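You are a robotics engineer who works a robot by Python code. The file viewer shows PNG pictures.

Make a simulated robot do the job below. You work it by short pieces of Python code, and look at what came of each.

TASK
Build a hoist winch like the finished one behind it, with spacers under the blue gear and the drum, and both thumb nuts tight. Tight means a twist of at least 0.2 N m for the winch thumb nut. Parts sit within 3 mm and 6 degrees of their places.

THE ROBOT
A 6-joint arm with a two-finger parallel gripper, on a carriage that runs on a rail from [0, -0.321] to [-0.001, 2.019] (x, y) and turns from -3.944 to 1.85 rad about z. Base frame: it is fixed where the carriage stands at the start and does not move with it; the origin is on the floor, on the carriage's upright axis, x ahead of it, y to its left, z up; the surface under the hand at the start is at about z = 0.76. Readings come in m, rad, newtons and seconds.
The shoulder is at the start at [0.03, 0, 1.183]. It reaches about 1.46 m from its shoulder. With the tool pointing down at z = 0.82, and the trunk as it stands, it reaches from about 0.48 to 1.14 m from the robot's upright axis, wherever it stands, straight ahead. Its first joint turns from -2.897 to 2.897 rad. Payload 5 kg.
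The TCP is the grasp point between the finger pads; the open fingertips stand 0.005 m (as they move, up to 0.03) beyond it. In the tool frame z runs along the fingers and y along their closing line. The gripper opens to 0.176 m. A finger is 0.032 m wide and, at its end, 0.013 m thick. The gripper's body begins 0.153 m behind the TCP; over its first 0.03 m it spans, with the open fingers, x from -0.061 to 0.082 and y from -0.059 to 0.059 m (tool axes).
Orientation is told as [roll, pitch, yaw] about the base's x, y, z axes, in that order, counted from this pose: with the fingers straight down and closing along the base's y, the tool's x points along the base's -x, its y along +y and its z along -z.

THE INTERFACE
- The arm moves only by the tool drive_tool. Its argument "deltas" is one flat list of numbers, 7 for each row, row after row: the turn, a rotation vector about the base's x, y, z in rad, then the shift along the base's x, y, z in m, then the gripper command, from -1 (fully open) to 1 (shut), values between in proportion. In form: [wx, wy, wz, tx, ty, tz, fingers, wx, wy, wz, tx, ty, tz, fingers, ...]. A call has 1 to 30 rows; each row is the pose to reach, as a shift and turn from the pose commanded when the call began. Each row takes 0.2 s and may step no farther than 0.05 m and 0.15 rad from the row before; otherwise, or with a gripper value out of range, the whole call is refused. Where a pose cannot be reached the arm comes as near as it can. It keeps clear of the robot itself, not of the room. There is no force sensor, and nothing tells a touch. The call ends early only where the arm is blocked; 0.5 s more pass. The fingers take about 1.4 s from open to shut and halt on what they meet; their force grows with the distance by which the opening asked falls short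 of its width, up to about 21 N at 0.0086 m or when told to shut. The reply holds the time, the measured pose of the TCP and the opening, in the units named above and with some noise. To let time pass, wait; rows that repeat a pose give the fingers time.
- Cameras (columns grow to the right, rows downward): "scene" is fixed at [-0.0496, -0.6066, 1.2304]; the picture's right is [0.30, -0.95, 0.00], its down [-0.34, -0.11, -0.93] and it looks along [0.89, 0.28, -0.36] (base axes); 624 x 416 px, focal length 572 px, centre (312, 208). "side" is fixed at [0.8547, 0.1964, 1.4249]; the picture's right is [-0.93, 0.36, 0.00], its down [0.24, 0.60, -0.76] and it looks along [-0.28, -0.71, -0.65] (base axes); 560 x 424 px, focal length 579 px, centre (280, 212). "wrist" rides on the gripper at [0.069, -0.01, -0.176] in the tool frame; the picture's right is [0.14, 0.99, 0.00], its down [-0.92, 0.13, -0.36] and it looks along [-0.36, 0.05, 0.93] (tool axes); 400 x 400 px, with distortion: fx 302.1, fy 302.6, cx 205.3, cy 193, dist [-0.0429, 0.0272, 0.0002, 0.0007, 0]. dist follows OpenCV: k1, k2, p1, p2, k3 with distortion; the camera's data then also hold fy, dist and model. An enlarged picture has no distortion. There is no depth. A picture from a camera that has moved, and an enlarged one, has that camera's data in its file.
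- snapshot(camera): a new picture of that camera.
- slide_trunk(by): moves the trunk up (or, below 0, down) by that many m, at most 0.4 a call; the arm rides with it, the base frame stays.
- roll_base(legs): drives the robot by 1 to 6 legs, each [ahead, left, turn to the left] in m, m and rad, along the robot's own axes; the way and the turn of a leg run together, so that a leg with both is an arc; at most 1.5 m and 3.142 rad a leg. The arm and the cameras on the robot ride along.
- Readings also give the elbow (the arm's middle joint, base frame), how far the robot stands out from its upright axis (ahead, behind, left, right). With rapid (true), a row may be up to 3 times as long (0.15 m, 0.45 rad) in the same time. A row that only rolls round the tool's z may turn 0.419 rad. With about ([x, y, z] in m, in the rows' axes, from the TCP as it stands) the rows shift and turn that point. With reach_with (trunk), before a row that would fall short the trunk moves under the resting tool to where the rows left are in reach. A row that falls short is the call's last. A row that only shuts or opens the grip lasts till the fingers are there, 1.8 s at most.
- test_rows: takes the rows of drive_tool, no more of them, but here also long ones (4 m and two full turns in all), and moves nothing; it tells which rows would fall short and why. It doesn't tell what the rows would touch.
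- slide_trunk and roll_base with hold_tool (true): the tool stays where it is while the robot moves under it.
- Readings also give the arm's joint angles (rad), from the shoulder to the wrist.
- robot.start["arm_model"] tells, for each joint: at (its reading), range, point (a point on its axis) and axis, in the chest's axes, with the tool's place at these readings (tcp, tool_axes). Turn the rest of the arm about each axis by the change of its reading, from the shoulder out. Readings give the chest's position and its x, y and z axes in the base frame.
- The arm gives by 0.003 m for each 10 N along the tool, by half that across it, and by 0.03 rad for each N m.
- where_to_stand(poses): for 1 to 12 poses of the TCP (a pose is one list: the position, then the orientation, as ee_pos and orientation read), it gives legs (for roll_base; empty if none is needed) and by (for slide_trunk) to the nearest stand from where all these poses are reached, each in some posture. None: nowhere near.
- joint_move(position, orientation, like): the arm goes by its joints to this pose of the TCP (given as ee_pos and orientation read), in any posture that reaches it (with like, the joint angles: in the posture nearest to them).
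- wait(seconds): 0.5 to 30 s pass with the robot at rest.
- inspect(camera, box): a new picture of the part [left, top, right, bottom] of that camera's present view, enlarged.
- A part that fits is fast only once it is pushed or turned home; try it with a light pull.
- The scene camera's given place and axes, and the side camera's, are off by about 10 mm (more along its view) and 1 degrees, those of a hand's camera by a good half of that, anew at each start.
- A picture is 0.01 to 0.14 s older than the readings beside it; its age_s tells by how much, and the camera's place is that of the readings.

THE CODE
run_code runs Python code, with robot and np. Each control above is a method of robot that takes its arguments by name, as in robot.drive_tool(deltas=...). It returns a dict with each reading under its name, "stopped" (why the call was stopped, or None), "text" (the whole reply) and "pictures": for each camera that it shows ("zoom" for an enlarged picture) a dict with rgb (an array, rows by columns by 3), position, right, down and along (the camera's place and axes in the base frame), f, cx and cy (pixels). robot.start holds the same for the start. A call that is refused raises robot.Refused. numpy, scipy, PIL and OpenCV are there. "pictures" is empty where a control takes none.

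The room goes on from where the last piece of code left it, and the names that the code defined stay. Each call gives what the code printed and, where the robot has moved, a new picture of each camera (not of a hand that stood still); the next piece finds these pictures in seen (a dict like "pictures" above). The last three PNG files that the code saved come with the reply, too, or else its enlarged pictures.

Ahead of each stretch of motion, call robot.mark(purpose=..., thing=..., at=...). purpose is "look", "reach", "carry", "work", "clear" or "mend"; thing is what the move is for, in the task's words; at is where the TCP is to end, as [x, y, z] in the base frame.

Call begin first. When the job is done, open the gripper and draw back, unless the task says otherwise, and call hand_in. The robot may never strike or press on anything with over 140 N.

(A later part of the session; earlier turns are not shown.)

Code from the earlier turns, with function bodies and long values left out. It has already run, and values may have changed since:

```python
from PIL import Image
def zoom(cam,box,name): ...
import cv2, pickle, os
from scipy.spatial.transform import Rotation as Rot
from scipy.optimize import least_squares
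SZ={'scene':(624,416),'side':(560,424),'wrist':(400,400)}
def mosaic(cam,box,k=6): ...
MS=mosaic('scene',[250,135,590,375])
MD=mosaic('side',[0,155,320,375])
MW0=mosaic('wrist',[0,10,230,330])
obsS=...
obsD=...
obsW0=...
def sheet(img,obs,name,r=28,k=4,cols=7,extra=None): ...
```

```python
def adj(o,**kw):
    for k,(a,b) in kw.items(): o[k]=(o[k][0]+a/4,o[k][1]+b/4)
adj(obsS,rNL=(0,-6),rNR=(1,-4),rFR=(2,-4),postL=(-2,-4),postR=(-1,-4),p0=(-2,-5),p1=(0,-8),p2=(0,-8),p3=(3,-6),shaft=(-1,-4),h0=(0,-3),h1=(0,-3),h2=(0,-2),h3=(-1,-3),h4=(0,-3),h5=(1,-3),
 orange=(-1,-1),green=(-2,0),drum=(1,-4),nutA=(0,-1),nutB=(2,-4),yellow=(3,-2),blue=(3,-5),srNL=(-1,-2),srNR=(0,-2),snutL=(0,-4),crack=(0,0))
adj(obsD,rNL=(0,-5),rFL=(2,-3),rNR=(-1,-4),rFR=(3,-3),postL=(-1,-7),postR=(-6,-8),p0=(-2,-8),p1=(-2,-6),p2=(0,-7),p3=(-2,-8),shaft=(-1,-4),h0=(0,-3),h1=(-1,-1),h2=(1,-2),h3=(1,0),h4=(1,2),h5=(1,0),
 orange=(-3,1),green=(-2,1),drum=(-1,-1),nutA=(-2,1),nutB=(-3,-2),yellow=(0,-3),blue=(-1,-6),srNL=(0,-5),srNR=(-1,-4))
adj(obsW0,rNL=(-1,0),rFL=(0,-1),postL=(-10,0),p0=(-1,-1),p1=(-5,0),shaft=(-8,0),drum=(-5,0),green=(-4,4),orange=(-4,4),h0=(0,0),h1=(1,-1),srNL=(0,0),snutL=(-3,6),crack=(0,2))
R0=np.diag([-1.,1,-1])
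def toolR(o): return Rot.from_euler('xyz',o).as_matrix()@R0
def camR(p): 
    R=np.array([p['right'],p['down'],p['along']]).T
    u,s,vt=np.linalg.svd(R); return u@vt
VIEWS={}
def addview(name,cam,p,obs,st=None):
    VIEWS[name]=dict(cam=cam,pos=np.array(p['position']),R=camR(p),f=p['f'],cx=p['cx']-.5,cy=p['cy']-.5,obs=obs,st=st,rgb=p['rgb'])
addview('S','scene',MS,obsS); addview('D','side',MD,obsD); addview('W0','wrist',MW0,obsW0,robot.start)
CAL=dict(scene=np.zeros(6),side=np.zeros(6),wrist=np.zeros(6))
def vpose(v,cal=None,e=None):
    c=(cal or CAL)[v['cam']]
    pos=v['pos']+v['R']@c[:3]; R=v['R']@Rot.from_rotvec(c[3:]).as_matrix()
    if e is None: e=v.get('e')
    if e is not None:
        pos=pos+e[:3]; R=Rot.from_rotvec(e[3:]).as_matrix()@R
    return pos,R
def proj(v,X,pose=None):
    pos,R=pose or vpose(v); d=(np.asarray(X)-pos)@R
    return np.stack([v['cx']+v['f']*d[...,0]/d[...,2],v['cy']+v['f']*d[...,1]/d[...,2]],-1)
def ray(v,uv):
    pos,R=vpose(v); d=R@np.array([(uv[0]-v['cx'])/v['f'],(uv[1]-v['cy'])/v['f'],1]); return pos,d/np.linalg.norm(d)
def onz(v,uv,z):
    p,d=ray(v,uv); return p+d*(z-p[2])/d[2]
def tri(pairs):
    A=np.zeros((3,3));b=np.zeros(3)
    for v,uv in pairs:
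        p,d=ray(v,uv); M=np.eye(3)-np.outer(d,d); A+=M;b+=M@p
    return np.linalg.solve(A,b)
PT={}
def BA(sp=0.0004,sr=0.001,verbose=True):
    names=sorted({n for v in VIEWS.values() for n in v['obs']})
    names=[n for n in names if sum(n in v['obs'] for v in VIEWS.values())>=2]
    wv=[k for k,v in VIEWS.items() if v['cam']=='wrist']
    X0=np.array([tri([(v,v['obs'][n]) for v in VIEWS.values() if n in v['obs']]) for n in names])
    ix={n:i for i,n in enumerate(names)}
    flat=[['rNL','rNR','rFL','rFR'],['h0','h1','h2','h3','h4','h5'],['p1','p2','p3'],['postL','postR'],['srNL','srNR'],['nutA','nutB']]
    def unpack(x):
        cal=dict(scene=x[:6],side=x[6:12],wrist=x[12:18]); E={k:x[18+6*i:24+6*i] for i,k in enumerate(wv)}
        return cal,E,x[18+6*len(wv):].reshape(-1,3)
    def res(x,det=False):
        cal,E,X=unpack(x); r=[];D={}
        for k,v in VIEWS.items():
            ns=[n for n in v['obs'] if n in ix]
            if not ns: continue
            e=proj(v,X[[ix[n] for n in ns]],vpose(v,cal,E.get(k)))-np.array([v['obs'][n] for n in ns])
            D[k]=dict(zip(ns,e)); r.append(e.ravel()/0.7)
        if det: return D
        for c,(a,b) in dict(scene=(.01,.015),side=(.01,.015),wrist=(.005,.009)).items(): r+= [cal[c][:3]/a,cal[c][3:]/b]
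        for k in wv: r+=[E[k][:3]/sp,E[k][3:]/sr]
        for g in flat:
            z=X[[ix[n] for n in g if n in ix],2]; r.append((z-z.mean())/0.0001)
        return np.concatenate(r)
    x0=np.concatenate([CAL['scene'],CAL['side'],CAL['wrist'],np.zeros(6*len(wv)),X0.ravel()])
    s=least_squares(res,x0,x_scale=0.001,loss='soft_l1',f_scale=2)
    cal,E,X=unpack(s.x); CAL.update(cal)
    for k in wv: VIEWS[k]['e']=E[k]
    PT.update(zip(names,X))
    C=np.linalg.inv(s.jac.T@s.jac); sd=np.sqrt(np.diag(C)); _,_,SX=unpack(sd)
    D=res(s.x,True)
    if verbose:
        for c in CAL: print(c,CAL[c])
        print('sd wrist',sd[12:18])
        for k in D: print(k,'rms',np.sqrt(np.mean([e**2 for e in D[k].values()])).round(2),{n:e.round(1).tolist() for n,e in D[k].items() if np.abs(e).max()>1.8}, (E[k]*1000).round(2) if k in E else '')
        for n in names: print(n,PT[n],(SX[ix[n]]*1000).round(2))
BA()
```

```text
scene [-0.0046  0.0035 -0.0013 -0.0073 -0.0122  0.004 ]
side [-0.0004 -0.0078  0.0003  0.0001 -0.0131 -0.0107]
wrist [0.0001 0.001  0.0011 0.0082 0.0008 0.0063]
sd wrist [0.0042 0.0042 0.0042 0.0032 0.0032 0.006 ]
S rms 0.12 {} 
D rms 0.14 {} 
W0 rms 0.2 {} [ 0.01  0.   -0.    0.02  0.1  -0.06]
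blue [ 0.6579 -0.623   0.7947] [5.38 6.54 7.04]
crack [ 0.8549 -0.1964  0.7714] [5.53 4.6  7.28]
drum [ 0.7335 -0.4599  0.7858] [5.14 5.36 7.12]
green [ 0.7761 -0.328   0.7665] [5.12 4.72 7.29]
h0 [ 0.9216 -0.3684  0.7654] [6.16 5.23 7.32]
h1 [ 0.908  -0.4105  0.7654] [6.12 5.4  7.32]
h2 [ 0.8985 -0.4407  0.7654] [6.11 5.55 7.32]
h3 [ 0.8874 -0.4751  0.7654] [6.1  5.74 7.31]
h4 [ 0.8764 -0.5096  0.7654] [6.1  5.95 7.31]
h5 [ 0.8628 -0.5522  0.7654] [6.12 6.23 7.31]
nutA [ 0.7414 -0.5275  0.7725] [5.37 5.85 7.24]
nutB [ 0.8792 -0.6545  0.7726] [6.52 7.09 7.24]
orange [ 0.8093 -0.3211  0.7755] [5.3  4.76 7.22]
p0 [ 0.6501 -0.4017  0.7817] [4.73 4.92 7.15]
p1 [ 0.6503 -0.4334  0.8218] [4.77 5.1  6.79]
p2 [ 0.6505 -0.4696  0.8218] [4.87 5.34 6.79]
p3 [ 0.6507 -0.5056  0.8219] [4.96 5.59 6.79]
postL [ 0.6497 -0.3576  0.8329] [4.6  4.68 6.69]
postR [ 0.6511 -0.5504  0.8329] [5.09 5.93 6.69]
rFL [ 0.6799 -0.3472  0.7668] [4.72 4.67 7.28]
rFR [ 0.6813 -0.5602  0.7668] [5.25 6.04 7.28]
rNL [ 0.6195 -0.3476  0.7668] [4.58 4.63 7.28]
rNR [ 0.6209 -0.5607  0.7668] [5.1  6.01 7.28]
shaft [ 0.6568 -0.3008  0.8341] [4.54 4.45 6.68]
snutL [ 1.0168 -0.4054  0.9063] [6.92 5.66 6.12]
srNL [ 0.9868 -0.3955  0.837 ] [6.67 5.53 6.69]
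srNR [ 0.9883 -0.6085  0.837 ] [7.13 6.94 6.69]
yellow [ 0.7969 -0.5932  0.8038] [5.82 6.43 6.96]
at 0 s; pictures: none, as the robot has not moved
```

```python
for i in range(4):
    r=robot.snapshot(camera='wrist'); print({k:v for k,v in r.items() if k not in('pictures',)}, r['pictures']['wrist']['position'],r['pictures']['wrist']['along'])
S,D=VIEWS['S'],VIEWS['D']
def circ(c,r,n=72,ax=None):
    a=np.linspace(0,2*np.pi,n,endpoint=False)
    if ax is None: e1,e2=np.array([1.,0,0]),np.array([0,1.,0])
    else:
        ax=np.asarray(ax)/np.linalg.norm(ax); e1=np.cross(ax,[0.3,0.2,1]); e1/=np.linalg.norm(e1); e2=np.cross(ax,e1)
    return np.asarray(c)+r*(np.outer(np.cos(a),e1)+np.outer(np.sin(a),e2))
def onaxis(v,uv,xy):
    # height and radial offset of a pixel seen against a vertical axis
    p,d=ray(v,uv); t=((np.asarray(xy)[:2]-p[:2])@d[:2])/(d[:2]@d[:2]); X=p+t*d
    return X[2],np.linalg.norm(X[:2]-np.asarray(xy)[:2])
for n,uvs in dict(shaft=[(108,850),(141,850),(102,895),(154,895),(106,998),(157,998),(92,1040),(175,1040)],postL=[(318,880),(342,880),(302,909),(359,909),(304,1072),(360,1072)],
    p1=[(618,960),(643,960),(615,1122),(639,1122)],orange=[(368,747),(412,747),(370,800),(412,800)],green=[(355,828),(400,828),(356,855),(400,855)],
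    drum=[(716,908),(893,910),(693,985),(910,990)],nutB=[(1532,810),(1631,812),(1530,835),(1630,840)],yellow=[(1327,808),(1377,808),(1318,902),(1368,902),(1246,940),(1431,945)],blue=[(1417,1132),(1477,1133),(1411,1203),(1470,1205),(1305,1238),(1563,1258)]).items():
    print(n,[tuple((np.array(onaxis(S,uv,PT[n]))*1000).round(1)) for uv in uvs])
```

```text
{'stopped': None, 'text': 'taken', 'taken': ''} [ 0.6472 -0.1634  1.2794] [ 0.3582  0.0513 -0.9323]
{'stopped': None, 'text': 'taken', 'taken': ''} [ 0.6472 -0.1634  1.2794] [ 0.3582  0.0513 -0.9323]
{'stopped': None, 'text': 'taken', 'taken': ''} [ 0.6472 -0.1634  1.2794] [ 0.3582  0.0513 -0.9323]
{'stopped': None, 'text': 'taken', 'taken': ''} [ 0.6472 -0.1634  1.2794] [ 0.3582  0.0513 -0.9323]
shaft [(np.float64(816.3), np.float64(4.6)), (np.float64(815.9), np.float64(3.7)), (np.float64(803.6), np.float64(6.6)), (np.float64(802.9), np.float64(6.6)), (np.float64(773.6), np.float64(6.7)), (np.float64(772.9), np.float64(6.4)), (np.float64(761.5), np.float64(10.7)), (np.float64(760.2), np.float64(10.7))]
postL [(np.float64(820.5), np.float64(3.0)), (np.float64(820.4), np.float64(2.9)), (np.float64(812.6), np.float64(7.0)), (np.float64(812.3), np.float64(7.0)), (np.float64(766.1), np.float64(7.2)), (np.float64(765.9), np.float64(6.8))]
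p1 [(np.float64(810.8), np.float64(2.9)), (np.float64(811.0), np.float64(3.1)), (np.float64(765.5), np.float64(2.8)), (np.float64(765.7), np.float64(3.1))]
orange [(np.float64(775.6), np.float64(6.4)), (np.float64(775.5), np.float64(6.6)), (np.float64(758.1), np.float64(5.9)), (np.float64(758.0), np.float64(6.5))]
green [(np.float64(766.6), np.float64(6.4)), (np.float64(766.5), np.float64(6.5)), (np.float64(757.9), np.float64(6.2)), (np.float64(757.7), np.float64(6.5))]
drum [(np.float64(784.0), np.float64(23.0)), (np.float64(786.5), np.float64(22.9)), (np.float64(760.6), np.float64(28.4)), (np.float64(763.2), np.float64(28.4))]
nutB [(np.float64(769.4), np.float64(13.1)), (np.float64(773.5), np.float64(13.2)), (np.float64(761.4), np.float64(12.7)), (np.float64(764.8), np.float64(14.0))]
yellow [(np.float64(802.8), np.float64(6.3)), (np.float64(804.7), np.float64(6.4)), (np.float64(774.5), np.float64(6.0)), (np.float64(776.6), np.float64(6.7)), (np.float64(760.3), np.float64(23.7)), (np.float64(766.6), np.float64(23.9))]
blue [(np.float64(793.4), np.float64(6.4)), (np.float64(795.8), np.float64(6.5)), (np.float64(774.4), np.float64(5.8)), (np.float64(776.7), np.float64(6.9)), (np.float64(760.6), np.float64(28.3)), (np.float64(767.9), np.float64(28.2))]
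at 0 s; pictures: none, as the robot has not moved
```

```python
CMD=dict(p=np.array([0.7176,-0.1533,1.1026]),R=Rot.identity(),g=-1.0)
LOG=[]
def G(w): return float(np.clip(1-2*w/0.176,-1,1))
def yawR(deg): return Rot.from_euler('z',deg,degrees=True)
def send(rows,**kw):
    # rows: absolute (p, R, g)
    global LAST
    for i in range(0,len(rows),30):
        ch=rows[i:i+30]; d=[]
        for p,R,g in ch: d+=list((R*CMD['R'].inv()).as_rotvec())+list(p-CMD['p'])+[g]
        r=robot.drive_tool(deltas=[float(x) for x in d],**kw)
        CMD.update(p=np.array(ch[-1][0]),R=ch[-1][1],g=ch[-1][2]); LAST=r
        LOG.append((dict(CMD),{k:v for k,v in r.items() if k!='pictures'}))
        if r['stopped']:
            print('STOPPED',r['stopped'],r['text']); break
    er=(Rot.from_euler('xyz',r['orientation'])*CMD['R'].inv()).as_rotvec()
    print('t',r['time'],'pos',r['ee_pos'],'ori',r['orientation'],'w',r['grip_width'],'err mm',((np.array(r['ee_pos'])-CMD['p'])*1000).round(2),'mrad',(er*1000).round(1),'q',r['joint angles'])
    return r
def plan(keys,start=None,blend=0.03,ease=True):
    # keys: dicts p,R,g,v (m per row); corners are rounded, the speed eases in and out
    st=start or CMD; P=[np.array(st['p'])];RR=[st['R']];GG=[st['g']];V=[]
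    for k in keys:
        P.append(np.array(k.get('p',P[-1]),float));RR.append(k.get('R',RR[-1]));GG.append(k.get('g',GG[-1]));V.append(k.get('v',0.045))
    n=len(keys); L=[np.linalg.norm(P[i+1]-P[i]) for i in range(n)]
    B=[0]+[min(keys[i].get('b',blend),L[i]*.5,L[i+1]*.5) for i in range(n-1)]+[0]
    def at(i,s):
        p=P[i]+(P[i+1]-P[i])*s; d=s*L[i]
        if B[i]>0 and d<B[i]:
            u0=(P[i]-P[i-1])/L[i-1];u1=(P[i+1]-P[i])/L[i]; p=p+(u1-u0)*(B[i]-d)**2/(4*B[i])
        if B[i+1]>0 and L[i]-d<B[i+1]:
            u0=(P[i+1]-P[i])/L[i];u1=(P[i+2]-P[i+1])/L[i+1]; p=p+(u1-u0)*(B[i+1]-(L[i]-d))**2/(4*B[i+1])
        return p,Rot.from_rotvec((RR[i+1]*RR[i].inv()).as_rotvec()*s)*RR[i],GG[i]+(GG[i+1]-GG[i])*s
    T=[max(L[i]/V[i],(RR[i+1]*RR[i].inv()).magnitude()/keys[i].get('w',0.14),abs(GG[i+1]-GG[i])/0.28,0.3) for i in range(n)]
    C=np.concatenate([[0],np.cumsum(T)]); tot=C[-1]
    N=int(np.ceil(tot+(1 if ease and tot>2 else 0)-1e-6)); wts=np.ones(N)
    if ease and tot>2: wts[0]=wts[-1]=0.5
    ts=np.cumsum(wts)/wts.sum()*tot; rows=[]
    for t in ts:
        i=min(np.searchsorted(C,t-1e-9)-1,n-1); i=max(i,0); rows.append(at(i,min((t-C[i])/T[i],1)))
    return rows
def go(*keys,**kw): return send(plan(keys,**kw))
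def grip(g): return send([(CMD['p'].copy(),CMD['R'],g)])
def K(p=None,R=None,g=None,**kw):
    d=dict(kw)
    if p is not None: d['p']=np.array(p,float)
    if R is not None: d['R']=R
    if g is not None: d['g']=g
    return d
robot.mark(purpose='reach',thing='orange spacer',at=[0.809,-0.321,0.793])
r=go(K([0.775,-0.29,0.97],yawR(-10),G(0.036)))
print(r['text'])
```

```text
t 1.9 pos [0.773, -0.2903, 0.9709] ori [0.005, 0.005, -0.177] w 0.0354 err mm [-2.  -0.3  0.9] mrad [ 5.8  4.  -2.5] q [0.375, 0.728, 0.0, 1.723, 0.01, 0.695, -0.206]
time: 1.9
ee_pos: [0.773, -0.2903, 0.9709]
orientation: [0.005, 0.005, -0.177]
grip_width: 0.0354
joint angles: [0.375, 0.728, 0.0, 1.723, 0.01, 0.695, -0.206]
elbow: [0.4633, -0.1708, 1.6349]
joints allow a turn about the tool's z of: [3.142, -2.793]
trunk travel left (down, up): [-0.15, 0.2]
robot x, y, heading: [0.0012, 0.0016, 0.0]
stands out: [0.844, 0.247, 2.249, 0.551]
chest position: [-0.0003, 0.0002, 1.183]
chest axes: [[1.0, 0.0, 0.0003], [0.0, 1.0, 0.0], [-0.0003, 0.0, 1.0]]
at 2 s; pictures: scene, wrist, side
```

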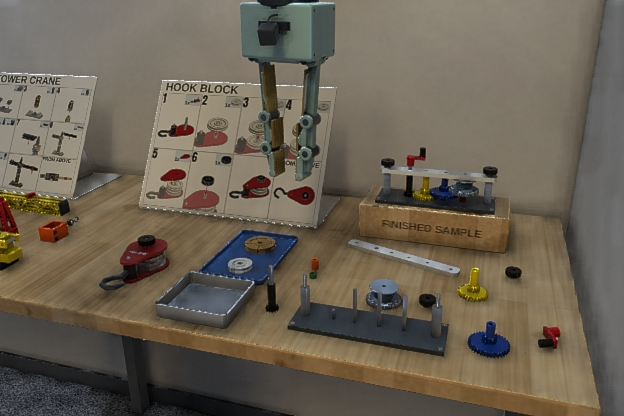

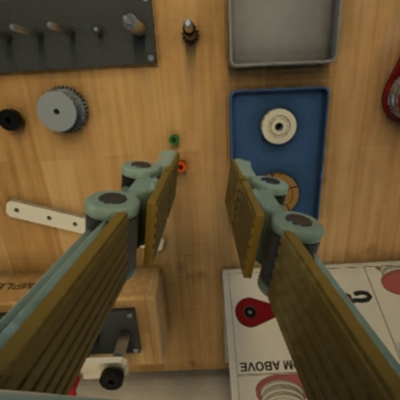

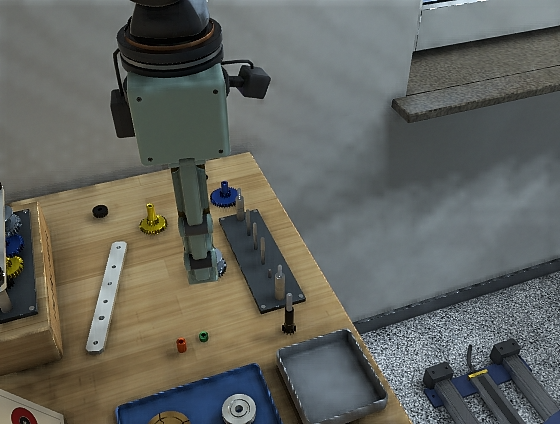

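```python
MW1=mosaic('wrist',[0,0,330,400])
addview('W1','wrist',MW1,{},LAST)
Image.fromarray(cv2.resize(MW1['rgb'],None,fx=.75,fy=.75,interpolation=cv2.INTER_AREA)).save('a.png')
F1s=mosaic('scene',[240,100,340,190]); F1d=mosaic('side',[165,200,245,295])
Image.fromarray(F1s['rgb']).save('b.png'); Image.fromarray(F1d['rgb']).save('c.png')
print({k:v for k,v in MW1.items() if k!='rgb'})
```

```text
{'position': array([ 0.7048, -0.2885,  1.1468]), 'right': array([0.0348, 0.9994, 0.0067]), 'down': array([ 0.9322, -0.035 ,  0.3603]), 'along': array([ 0.3603, -0.0063, -0.9328]), 'f': 1759.8, 'cx': 1218.9, 'cy': 1143.7, 'age_s': 0.083}
at 2 s; pictures: a.png, b.png, c.png
```

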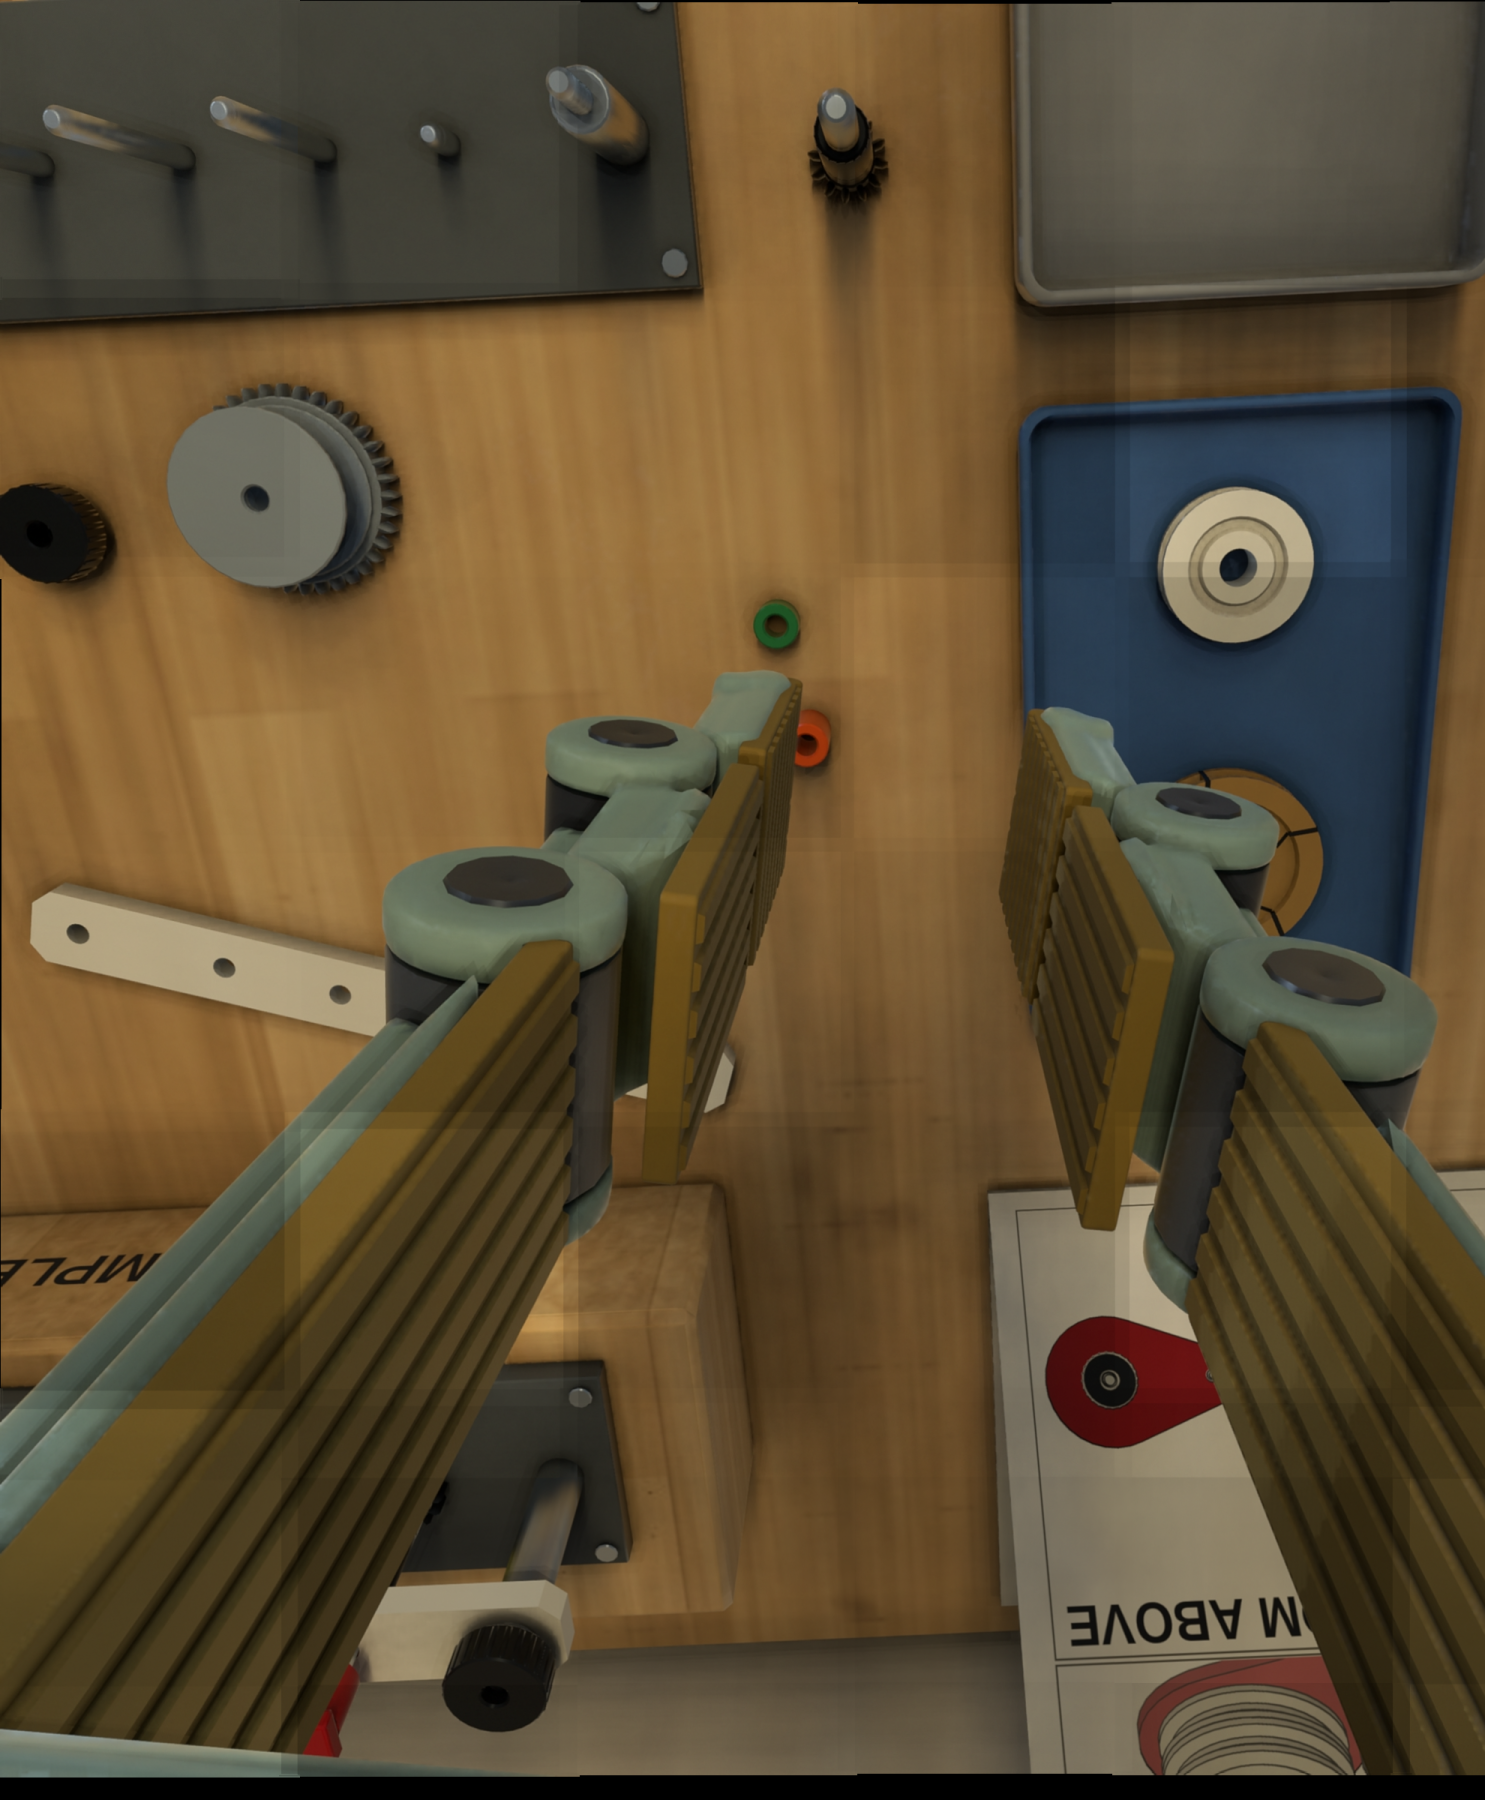

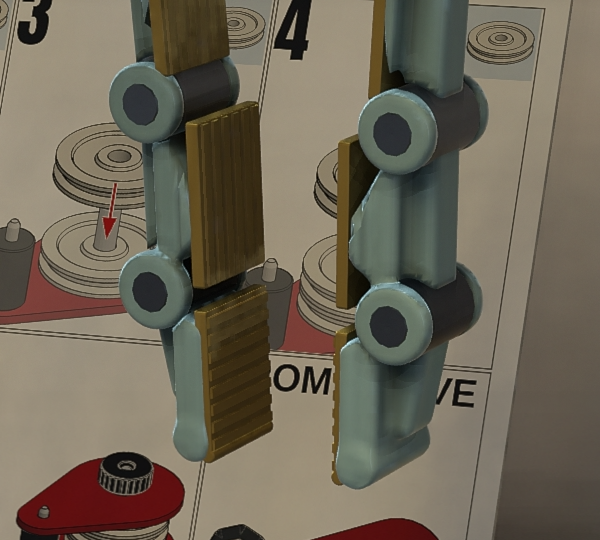

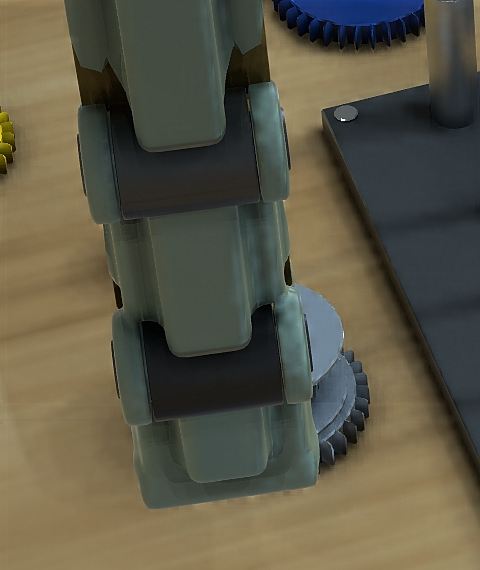

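```python
from scipy.ndimage import map_coordinates, gaussian_filter
def fitcirc(v,X,r,search=25,ax=None,uv0=None,arc=None,rs=(0.9,1.1),img=None,sig=1.2):
    # find the image of a circle of radius about r near X's image; gives the centre's pixel, radius and score
    img=v['rgb'] if img is None else img
    c=proj(v,X); E=proj(v,circ(X,r,72,ax))-c
    if arc is not None: E=E[arc]
    T=np.roll(proj(v,circ(X,r,72,ax)),-1,0)-np.roll(proj(v,circ(X,r,72,ax)),1,0)
    if arc is not None: T=T[arc]
    Nn=np.stack([T[:,1],-T[:,0]],1); Nn/=np.linalg.norm(Nn,axis=1)[:,None]
    if uv0 is not None: c=np.array(uv0,float)
    m=int(np.abs(E).max()*1.3+search+10); x0,y0=int(c[0])-m,int(c[1])-m
    pt=cv2.warpAffine(img,np.array([[1,0,-x0],[0,1,-y0]],float),(2*m,2*m),borderMode=cv2.BORDER_REPLICATE).astype(np.float32)
    pt=np.sqrt(pt+4)
    gx=np.stack([gaussian_filter(pt[...,i],sig,order=(0,1)) for i in range(3)],-1); gy=np.stack([gaussian_filter(pt[...,i],sig,order=(1,0)) for i in range(3)],-1)
    def sc(du,dv,s):
        q=(c-[x0,y0]+E*s)[None]+np.stack([np.ravel(du),np.ravel(dv)],1)[:,None]
        mx=q[...,0].astype(np.float32);my=q[...,1].astype(np.float32)
        g=cv2.remap(gx,mx,my,cv2.INTER_LINEAR)*Nn[None,:,0:1]+cv2.remap(gy,mx,my,cv2.INTER_LINEAR)*Nn[None,:,1:2]
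        return np.sqrt(np.linalg.norm(g,axis=-1)).mean(1)
    best=(-1,)
    du,dv=np.meshgrid(np.arange(-search,search+1.),np.arange(-search,search+1.))
    for s in np.linspace(rs[0],rs[1],7):
        a=sc(du,dv,s); i=a.argmax()
        if a[i]>best[0]: best=(a[i],du.ravel()[i],dv.ravel()[i],s)
    b=best
    du,dv=np.meshgrid(b[1]+np.arange(-1.5,1.6,.125),b[2]+np.arange(-1.5,1.6,.125))
    for s in b[3]+np.linspace(-1,1,11)*(rs[1]-rs[0])/6:
        a=sc(du,dv,s); i=a.argmax()
        if a[i]>best[0]: best=(a[i],du.ravel()[i],dv.ravel()[i],s)
    uv=c+best[1:3]
    return uv,r*best[3],best[0],uv+E*best[3]
RAD=dict(rNL=.0033,rNR=.0033,rFL=.0033,rFR=.0033,srNL=.0033,srNR=.0033,h0=.0035,h1=.0045,h2=.0035,h3=.0035,h4=.0035,h5=.0035,green=.0064,orange=.0064,yellow=.0064,blue=.0064,drum=.023,nutA=.0128,nutB=.0128,
  p0=.0016,p1=.0016,p2=.0016,p3=.0016,postL=.0019,postR=.0019,shaft=.0026,crack=.0045,snutL=.0128)
def autoobs(vn,names,search=25,shift=(0,0),show='a',r=40,k=3,cols=6):
    v=VIEWS[vn]; ex={}; ob={}
    for n in names:
        c=proj(v,PT[n])+shift
        uv,rr,s,E=fitcirc(v,PT[n],RAD[n],search,uv0=c)
        ob[n]=tuple(uv); ex[n]=E[::2]; print(n,(uv-c).round(1),round(rr*1000,2),round(float(s),2),end=' | ')
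    v['obs'].update(ob); print()
    if show: sheet(v['rgb'],ob,show,r=r,k=k,cols=cols,extra=ex)
autoobs('W1',['rFL','postL','p0','p1','p2','shaft','drum','green','h5','h4','h3','srNL','snutL'])
```

```text
rFL [3.5 0. ] 3.32 1.18 | postL [ 4.6 -3.8] 2.0 0.83 | p0 [ 2.5 -2. ] 1.81 1.26 | p1 [ 2.  -3.6] 1.81 1.02 | p2 [ 1.2 -4. ] 1.81 1.0 | shaft [ 7.2 -4.1] 2.25 1.06 | drum [ 3.  -0.5] 23.15 1.0 | green [2.5 0.6] 6.4 0.93 | h5 [-2.8  3.1] 3.36 1.54 | h4 [-1.9  3. ] 3.38 1.46 | h3 [-1.1  3.4] 3.34 1.38 | srNL [1.5 5.6] 3.45 1.18 | snutL [1.1 8. ] 13.14 1.05 |
at 2 s; pictures: a.png
```

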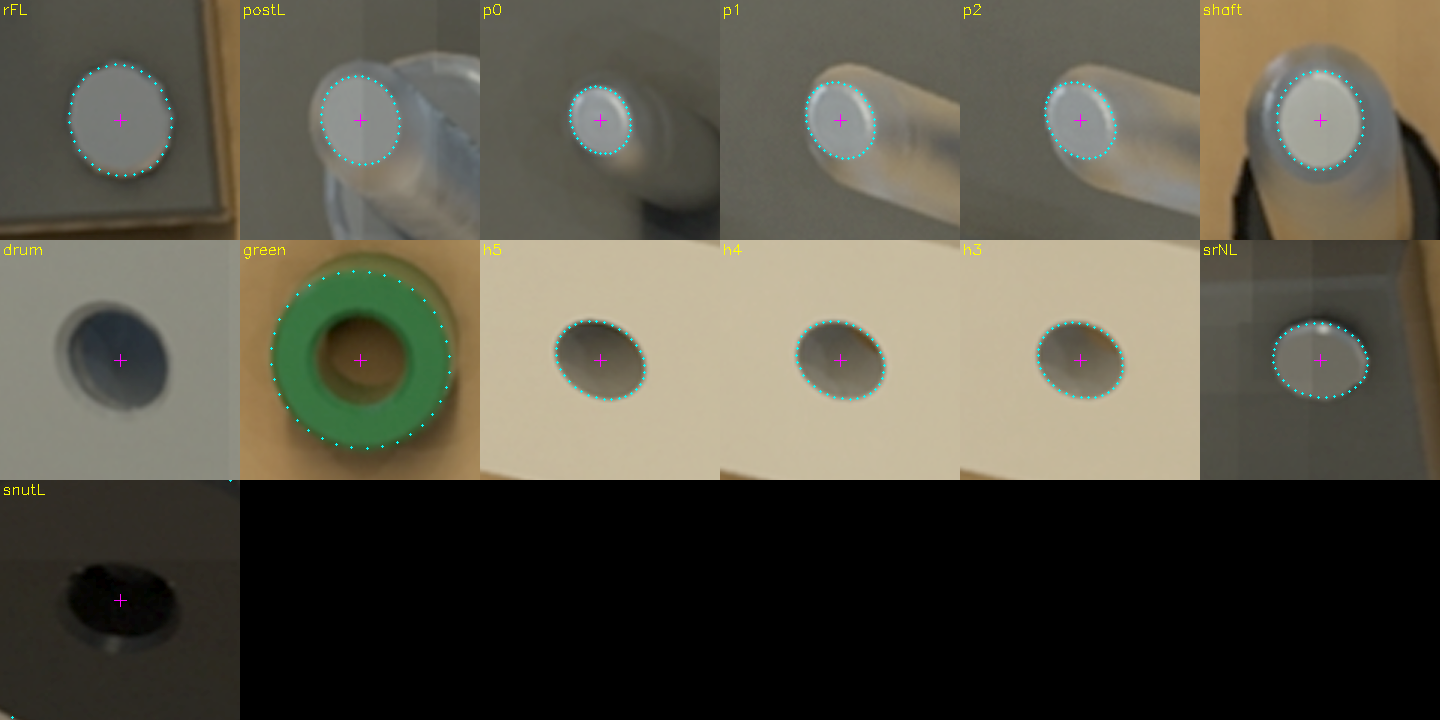

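```python
CMD['p']=CMD['p']+np.array([-0.0011,0,0.0005])
MP=R0.T@(VIEWS['W0']['pos']-np.array([0.7165,-0.1533,1.1031])); MR=R0.T@VIEWS['W0']['R']
def tcp_of(v,e=None):
    pos,R=v['pos'],v['R']
    if e is not None: pos=pos+e[:3]; R=Rot.from_rotvec(e[3:]).as_matrix()@R
    Rt=R@MR.T; return pos-Rt@MP,Rt
p,Rt=tcp_of(VIEWS['W1']); print(MP,p,Rot.from_matrix(Rt@R0.T).as_euler('xyz'),CMD['p'])
addview('F1s','scene',F1s,{}); addview('F1d','side',F1d,{})
BA(verbose=False)
caps=dict(cPU=((140,103),(1323,976)),cPL=((149,287),(1198,802)),cMU=((392,134),(508,880)),cML=((388,326),(632,733)))
ex1={};ex2={}
for n,(a,b) in caps.items():
    b=np.array(b)/.75
    X=tri([(VIEWS['F1s'],a),(VIEWS['W1'],b)])
    uv,rr,s,E=fitcirc(VIEWS['F1s'],X,.005,4,ax=Rt[:,0],uv0=a); VIEWS['F1s']['obs'][n+'1']=tuple(uv); ex1[n+'1']=E
    uv,rr2,s,E=fitcirc(VIEWS['W1'],X,.005,6,ax=Rt[:,0],uv0=b); VIEWS['W1']['obs'][n+'1']=tuple(uv); ex2[n+'1']=E
    print(n,(X-p)@Rt,rr,rr2)
sheet(F1s['rgb'],VIEWS['F1s']['obs'],'a',r=40,k=3,cols=4,extra=ex1)
sheet(MW1['rgb'],{k:VIEWS['W1']['obs'][k] for k in ex2},'b',r=100,k=2,cols=4,extra=ex2)
```

```text
[ 0.0693 -0.0101 -0.1763] [ 0.7746 -0.2896  0.9704] [ 0.0057  0.0024 -0.1751] [ 0.7739 -0.29    0.9705]
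cPU [ 0.0215  0.0344 -0.0675] 0.005433333333333333 0.0051666666666666675
cPL [ 0.022   0.0331 -0.0188] 0.005400000000000001 0.005566666666666668
cMU [ 0.0209 -0.0393 -0.067 ] 0.005400000000000001 0.005566666666666668
cML [ 0.021  -0.038  -0.0175] 0.005366666666666667 0.005566666666666668
at 2 s; pictures: a.png, b.png
```

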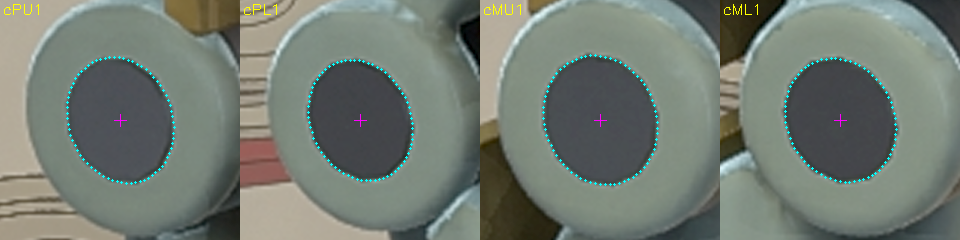

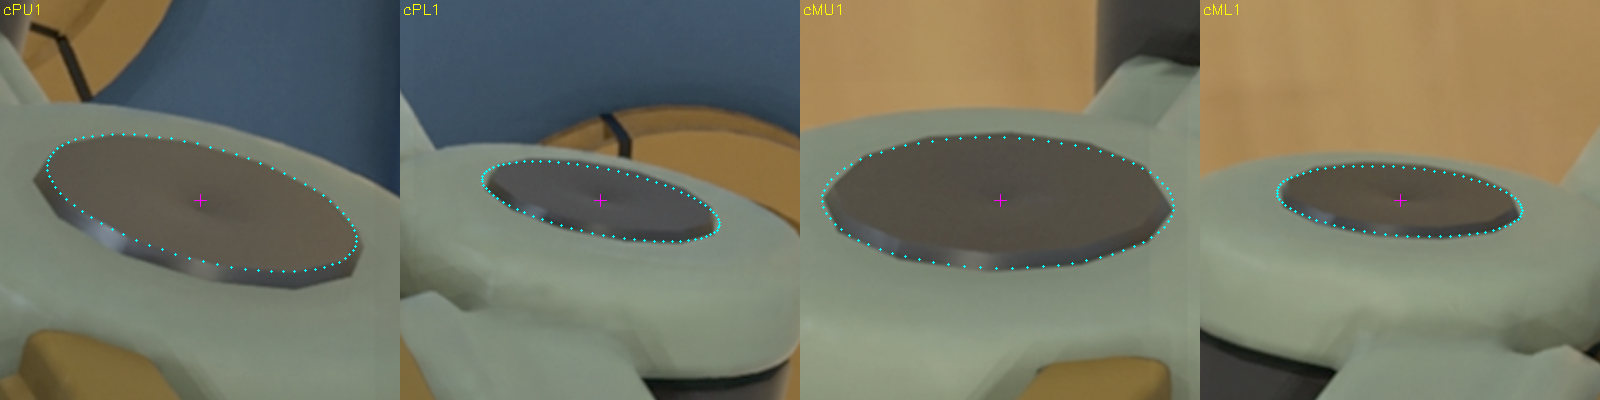

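```python
o=VIEWS['W1']['obs']
for n,(a,b) in dict(cPU1=(0,1.5),cPL1=(0,-1),cMU1=(1,-2),cML1=(0,-2)).items(): o[n]=(o[n][0]+a,o[n][1]+b)
SYM=[('W1','cPU1','cMU1'),('W1','cPL1','cML1')]
XC=[]  # (view, point, axis, value, sd) in the tool frame
FLAT=[['rNL','rNR','rFL','rFR'],['h0','h1','h2','h3','h4','h5'],['p1','p2','p3'],['postL','postR'],['srNL','srNR'],['nutA','nutB']]
def BA(sp=0.0002,sr=0.0006,verbose=True,pts=True):
    names=sorted({n for v in VIEWS.values() for n in v['obs']})
    names=[n for n in names if sum(n in v['obs'] for v in VIEWS.values())>=2]
    wv=[k for k,v in VIEWS.items() if v['cam']=='wrist' and v['obs']]
    X0=np.array([tri([(v,v['obs'][n]) for v in VIEWS.values() if n in v['obs']]) for n in names])
    ix={n:i for i,n in enumerate(names)}
    OB={k:([n for n in v['obs'] if n in ix]) for k,v in VIEWS.items()}
    OI={k:([ix[n] for n in ns],np.array([VIEWS[k]['obs'][n] for n in ns])) for k,ns in OB.items() if ns}
    def unpack(x):
        cal=dict(scene=x[:6],side=x[6:12],wrist=x[12:18]); E={k:x[18+6*i:24+6*i] for i,k in enumerate(wv)}
        return cal,E,x[18+6*len(wv):].reshape(-1,3)
    def res(x,det=False):
        cal,E,X=unpack(x); r=[];D={}
        for k,(ii,uv) in OI.items():
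            v=VIEWS[k]; e=proj(v,X[ii],vpose(v,cal,E.get(k)))-uv
            D[k]=dict(zip(OB[k],e))
            r.append((e/np.array([2. if n[0]=='c' and v['cam']=='wrist' else (0.7 if v['cam']=='wrist' else 0.4) for n in OB[k]])[:,None]).ravel())
        if det: return D
        for c,(a,b) in dict(scene=(.01,.015),side=(.01,.015),wrist=(.005,.009)).items(): r+= [cal[c][:3]/a,cal[c][3:]/b]
        for k in wv: r+=[E[k][:3]/sp,E[k][3:]/sr]
        for g in FLAT:
            z=X[[ix[n] for n in g if n in ix],2]; r.append((z-z.mean())/0.00007)
        for k,a,b in SYM:
            p,Rt=tcp_of(VIEWS[k],E[k]); A=(X[ix[a]]-p)@Rt; B=(X[ix[b]]-p)@Rt
            r.append((A-B*[1,-1,1])/[0.0002,0.0005,0.0003])
        for k,a,i,val,sd in XC:
            p,Rt=tcp_of(VIEWS[k],E[k]); r.append([(((X[ix[a]]-p)@Rt)[i]-val)/sd])
        return np.concatenate(r)
    x0=np.concatenate([CAL['scene'],CAL['side'],CAL['wrist'],np.zeros(6*len(wv)),X0.ravel()])
    s=least_squares(res,x0,x_scale=0.001,loss='soft_l1',f_scale=2)
    cal,E,X=unpack(s.x); CAL.update(cal)
    for k in wv: VIEWS[k]['e']=E[k]
    PT.update(zip(names,X))
    C=np.linalg.inv(s.jac.T@s.jac); sd=np.sqrt(np.diag(C)); _,_,SX=unpack(sd)
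    D=res(s.x,True)
    if verbose:
        for c in CAL: print(c,CAL[c])
        print('sd wrist',sd[12:18])
        for k in D: print(k,'rms',np.sqrt(np.mean([e**2 for e in D[k].values()])).round(2),{n:e.round(1).tolist() for n,e in D[k].items() if np.abs(e).max()>1.8}, (E[k]*1000).round(2) if k in E else '')
        if pts:
            for n in (names if pts is True else pts): print(n,PT[n],(SX[ix[n]]*1000).round(2))
BA()
W1=VIEWS['W1']; p,Rt=tcp_of(W1,W1['e'])
for n in caps: print(n,(PT[n+'1']-p)@Rt)
for a,b in [((208,462),(1030,711)),((272,428),(1000,893)),((333,481),(801,682))]:
    X=tri([(VIEWS['F1s'],a),(W1,np.array(b)/.75)]); print((X-p)@Rt,proj(W1,X)*.75-b)
```

```text
scene [-0.011   0.0006  0.0057 -0.0074 -0.0102  0.0044]
side [ 0.0014 -0.0075  0.0025  0.     -0.0123 -0.0092]
wrist [0.002  0.0012 0.0009 0.0099 0.0027 0.0089]
sd wrist [0.0004 0.0031 0.0041 0.0017 0.0012 0.0023]
S rms 0.1 {} 
D rms 0.13 {} 
W0 rms 0.38 {} [ 0.11 -0.01  0.07 -0.34 -1.41 -0.27]
W1 rms 0.51 {} [-0.11  0.   -0.07  0.49  1.32  0.38]
F1s rms 0.06 {} 
blue [ 0.6567 -0.6159  0.799 ] [2.77 1.23 4.27]
cML1 [ 0.7474 -0.3211  0.9872] [3.03 0.6  4.19]
cMU1 [ 0.7474 -0.3228  1.0369] [3.02 0.6  4.18]
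cPL1 [ 0.7598 -0.2506  0.9875] [3.06 0.5  4.19]
cPU1 [ 0.7601 -0.2498  1.0373] [3.07 0.5  4.18]
crack [ 0.8527 -0.1936  0.7757] [3.32 0.67 4.31]
drum [ 0.7318 -0.4544  0.7901] [2.9  0.9  4.28]
green [ 0.7743 -0.324   0.771 ] [3.04 0.67 4.29]
h0 [ 0.9183 -0.3642  0.77  ] [3.26 0.96 4.3 ]
h1 [ 0.9048 -0.4059  0.77  ] [3.21 1.02 4.3 ]
h2 [ 0.8953 -0.4358  0.77  ] [3.18 1.06 4.3 ]
h3 [ 0.8843 -0.4699  0.77  ] [3.14 1.11 4.3 ]
h4 [ 0.8733 -0.504   0.77  ] [3.11 1.17 4.3 ]
h5 [ 0.8598 -0.5462  0.77  ] [3.08 1.25 4.3 ]
nutA [ 0.7396 -0.5215  0.777 ] [2.89 1.06 4.29]
nutB [ 0.8758 -0.6476  0.7771] [3.09 1.51 4.29]
orange [ 0.8072 -0.3171  0.78  ] [3.1  0.7  4.29]
p0 [ 0.6493 -0.3967  0.7861] [2.81 0.75 4.28]
p1 [ 0.6494 -0.4281  0.8258] [2.79 0.81 4.25]
p2 [ 0.6496 -0.4639  0.8259] [2.78 0.89 4.25]
p3 [ 0.6497 -0.4996  0.8259] [2.77 0.96 4.25]
postL [ 0.649  -0.353   0.8368] [2.83 0.65 4.25]
postR [ 0.65   -0.544   0.8368] [2.76 1.06 4.25]
rFL [ 0.679  -0.3427  0.7714] [2.88 0.65 4.29]
rFR [ 0.6799 -0.5538  0.7714] [2.81 1.1  4.29]
rNL [ 0.6191 -0.343   0.7714] [2.8  0.66 4.29]
rNR [ 0.6202 -0.5541  0.7713] [2.73 1.09 4.29]
shaft [ 0.6561 -0.2966  0.838 ] [2.88 0.56 4.25]
snutL [ 1.0123 -0.4011  0.9097] [3.43 1.18 4.24]
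srNL [ 0.9829 -0.3912  0.841 ] [3.35 1.12 4.27]
srNR [ 0.984  -0.6022  0.841 ] [3.27 1.56 4.27]
yellow [ 0.7944 -0.5867  0.808 ] [2.96 1.26 4.27]
cPU [ 0.021   0.037  -0.0668]
cPL [ 0.021   0.0358 -0.017 ]
cMU [ 0.0209 -0.0371 -0.0668]
cML [ 0.021  -0.0358 -0.0171]
[0.0196 0.0191 0.0279] [ 4.122 -1.861]
[-0.0118  0.0186  0.0272] [ 0.5262 -0.2525]
[ 0.0192 -0.018   0.0276] [-0.4839  0.2491]
at 2 s; pictures: none, as the robot has not moved
```

```python
for nm,pp in (('LAST',LAST['pictures']['wrist']),('seen',seen['wrist']),('mos',MW1)):
    v=dict(pos=np.array(pp['position']),R=camR(pp)); p,Rt=tcp_of(v); print(nm,p,Rot.from_matrix(Rt@R0.T).as_euler('xyz'),pp['age_s'])
sheet(MW0['rgb'],dict(a=(369,818),b=(381,1103)),'a',r=40,k=4,cols=2)
sheet(MD['rgb'],dict(a=(1636,63),b=(1450,101)),'b',r=40,k=4,cols=2)
sheet(MW1['rgb'],dict(a=(1030/.75,711/.75),b=(1000/.75,893/.75),c=(801/.75,682/.75),d=(753/.75,963/.75)),'c',r=40,k=4,cols=4)
sheet(F1s['rgb'],dict(a=(208,462),b=(272,428),c=(333,481)),'d',r=40,k=4,cols=4)
Image.fromarray(np.vstack([np.hstack([np.array(Image.open('a.png')),np.array(Image.open('b.png'))]),np.array(Image.open('c.png')),np.array(Image.open('d.png'))])).save('e.png')
for f in 'abcd': os.remove(f+'.png')
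```

```text
Traceback (most recent call last):
  File "code14", line 2, in <module>
    for nm,pp in (('LAST',LAST['pictures']['wrist']),('seen',seen['wrist']),('mos',MW1)):
                          ~~~~~~~~~~~~~~~~^^^^^^^^^
KeyError: 'wrist'
at 2 s; pictures: none, as the robot has not moved
```

```python
print(LAST['pictures'].keys())
for nm,pp in (('seen',seen['wrist']),('mos',MW1)):
    v=dict(pos=np.array(pp['position']),R=camR(pp)); p,Rt=tcp_of(v); print(nm,p,Rot.from_matrix(Rt@R0.T).as_euler('xyz'),pp['age_s'])
sheet(MW0['rgb'],dict(a=(369,818),b=(381,1103)),'a',r=40,k=4,cols=2)
sheet(MD['rgb'],dict(a=(1636,63),b=(1450,101)),'b',r=40,k=4,cols=2)
sheet(MW1['rgb'],dict(a=(1030/.75,711/.75),b=(1000/.75,893/.75),c=(801/.75,682/.75),d=(753/.75,963/.75)),'c',r=40,k=4,cols=4)
sheet(F1s['rgb'],dict(a=(208,462),b=(272,428),c=(333,481)),'d',r=40,k=4,cols=4)
Image.fromarray(np.vstack([np.hstack([np.array(Image.open('a.png')),np.array(Image.open('b.png'))]),np.array(Image.open('c.png')),np.array(Image.open('d.png'))])).save('e.png')
for f in 'abcd': os.remove(f+'.png')
AM=robot.start['arm_model']
def FK(q,st=None):
    T=np.eye(4)
    for i in range(7):
        ax=np.array(AM['axis'][i]); 
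        if not ax.any(): continue
        R=Rot.from_rotvec(ax/np.linalg.norm(ax)*(q[i]-AM['at'][i])).as_matrix(); M=np.eye(4); M[:3,:3]=R; M[:3,3]=AM['point'][i]-R@AM['point'][i]; T=T@M
    return T[:3,:3]@AM['tcp']+T[:3,3]+[0,0,1.183],Rot.from_matrix(T[:3,:3]).as_euler('xyz')
print(FK(LAST['joint angles']))
```

```text
dict_keys([])
seen [ 0.7746 -0.2896  0.9704] [ 0.0057  0.0024 -0.1751] 0.083
mos [ 0.7746 -0.2896  0.9704] [ 0.0057  0.0024 -0.1751] 0.083
(array([ 0.774 , -0.2905,  0.971 ]), array([ 0.0071,  0.003 , -0.1765]))
at 2 s; pictures: e.png
```

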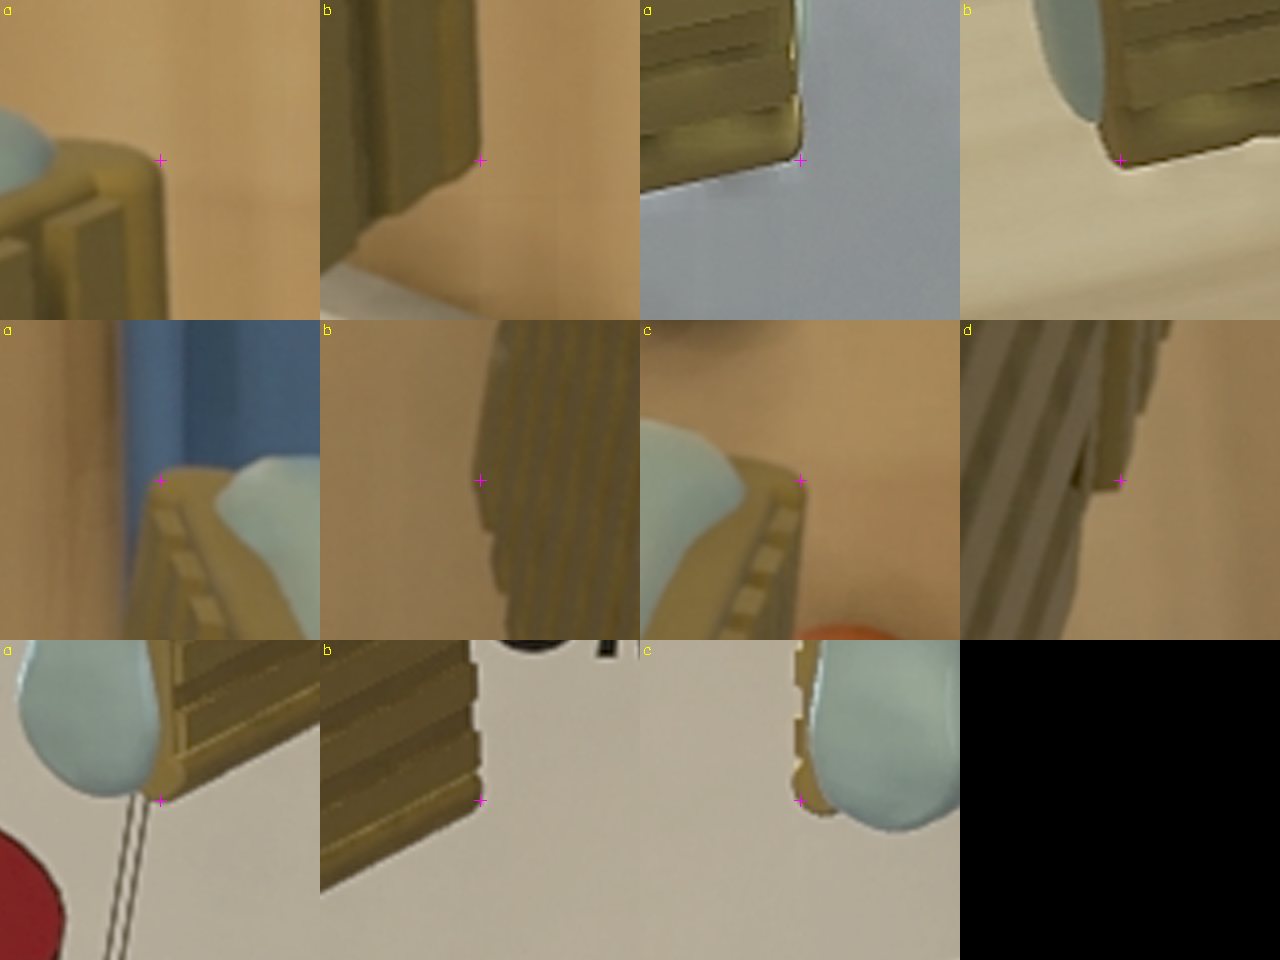

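```python
VIEWS['W0']['obs'].update(cpa0=(367,819),cpb0=(381,1103)); VIEWS['D']['obs'].update(cpa0=(1636,62),cpb0=(1450,103))
W1['obs'].update(cpa1=(1030/.75-1,711/.75),cpb1=(1000/.75-2,893/.75),cpc1=(801/.75+1,682/.75)); VIEWS['F1s']['obs'].update(cpa1=(210,461.5),cpb1=(272,428),cpc1=(332.5,481))
XC=[('W0','cpa0',0,.0157,.0004),('W0','cpb0',0,-.0157,.0004),('W1','cpa1',0,.0157,.0004),('W1','cpb1',0,-.0157,.0004),('W0','cpa0',2,.0045,.0007),('W0','cpb0',2,.0045,.0007)]
BA(sp=.0004,sr=.0012,pts=['orange','green','p2','p3','rFL','shaft'])
def intool(k,X): p,Rt=tcp_of(VIEWS[k],VIEWS[k].get('e')); return (np.asarray(X)-p)@Rt
for n in ('cpa0','cpb0'): print(n,intool('W0',PT[n]))
for n in ('cpa1','cpb1','cpc1','cPL1','cPU1'): print(n,intool('W1',PT[n]))
print('tip',intool('W1',tri([(VIEWS['F1s'],(348,488)),(W1,(770/.75,671/.75))])))
```

```text
scene [-0.0122  0.0009  0.0073 -0.0075 -0.0071  0.0056]
side [-0.0037 -0.0062  0.0013 -0.0002 -0.0096 -0.0073]
wrist [0.0018 0.0039 0.0031 0.0096 0.001  0.0116]
sd wrist [0.0003 0.0005 0.0008 0.0018 0.0013 0.0021]
S rms 0.1 {} 
D rms 0.12 {} 
W0 rms 0.41 {} [ 0.08  0.1   0.03 -0.76 -1.58 -0.24]
W1 rms 1.32 {'cpa1': [7.2, -1.2], 'cpb1': [2.4, -0.4]} [-0.09 -0.11 -0.03  1.01  1.75  0.43]
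F1s rms 0.15 {} 
orange [ 0.8106 -0.318   0.7782] [0.61 0.54 1.02]
green [ 0.7777 -0.3247  0.7692] [0.59 0.52 1.03]
p2 [ 0.6523 -0.4645  0.8242] [0.77 0.83 0.91]
p3 [ 0.6523 -0.5003  0.8242] [0.83 0.91 0.91]
rFL [ 0.6821 -0.3432  0.7696] [0.62 0.56 1.03]
shaft [ 0.6593 -0.2969  0.8364] [0.57 0.5  0.89]
cpa0 [ 0.0157 -0.0883  0.0045]
cpb0 [-0.016  -0.0881  0.0045]
cpa1 [0.0158 0.0193 0.0293]
cpb1 [-0.0155  0.0185  0.0287]
cpc1 [ 0.0156 -0.018   0.0291]
cPL1 [ 0.0174  0.0358 -0.0156]
cPU1 [ 0.0174  0.037  -0.0655]
tip [ 0.0165 -0.0231  0.0299]
at 2 s; pictures: none, as the robot has not moved
```

```python
def wview(name,box=(100,60,320,280)):
    m=mosaic('wrist',list(box)); addview(name,'wrist',m,{},LAST); v=VIEWS[name]
    p,Rt=tcp_of(v); er=(Rot.from_matrix(Rt@R0.T)*CMD['R'].inv()).as_rotvec()
    print(name,'tcp',p,'err mm',((p-CMD['p'])*1000).round(2),'mrad',(er*1000).round(1)); return v
def show(v,name='a',circs=(),pts=(),scale=1,crop=None,gam=0.8):
    im=(255*(v['rgb']/255.)**gam).astype(np.uint8).copy()
    for c in circs:
        for q in proj(v,circ(c[0],c[1],48,c[2] if len(c)>2 else None)): cv2.circle(im,(int(round(q[0])),int(round(q[1]))),1,(0,255,255),-1)
    for X in pts:
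        q=proj(v,X); cv2.drawMarker(im,(int(round(q[0])),int(round(q[1]))),(255,0,255),cv2.MARKER_CROSS,16,1)
    if crop is not None: im=im[crop[1]:crop[3],crop[0]:crop[2]]
    if scale!=1: im=cv2.resize(im,None,fx=scale,fy=scale,interpolation=cv2.INTER_AREA if scale<1 else cv2.INTER_CUBIC)
    Image.fromarray(im).save(name+'.png')
o=PT['orange']
r=go(K([o[0],o[1],0.86],yawR(-20),G(0.027)),K([o[0],o[1],0.818],v=0.02))
```

```text
t 3.7 pos [0.8108, -0.3186, 0.8183] ori [0.0, -0.002, -0.349] w 0.0267 err mm [ 0.17 -0.64  0.3 ] mrad [-0.7 -1.9  0.1] q [0.387, 0.948, 0.0, 1.628, 0.002, 0.562, -0.04]
at 4 s; pictures: scene, wrist, side
```

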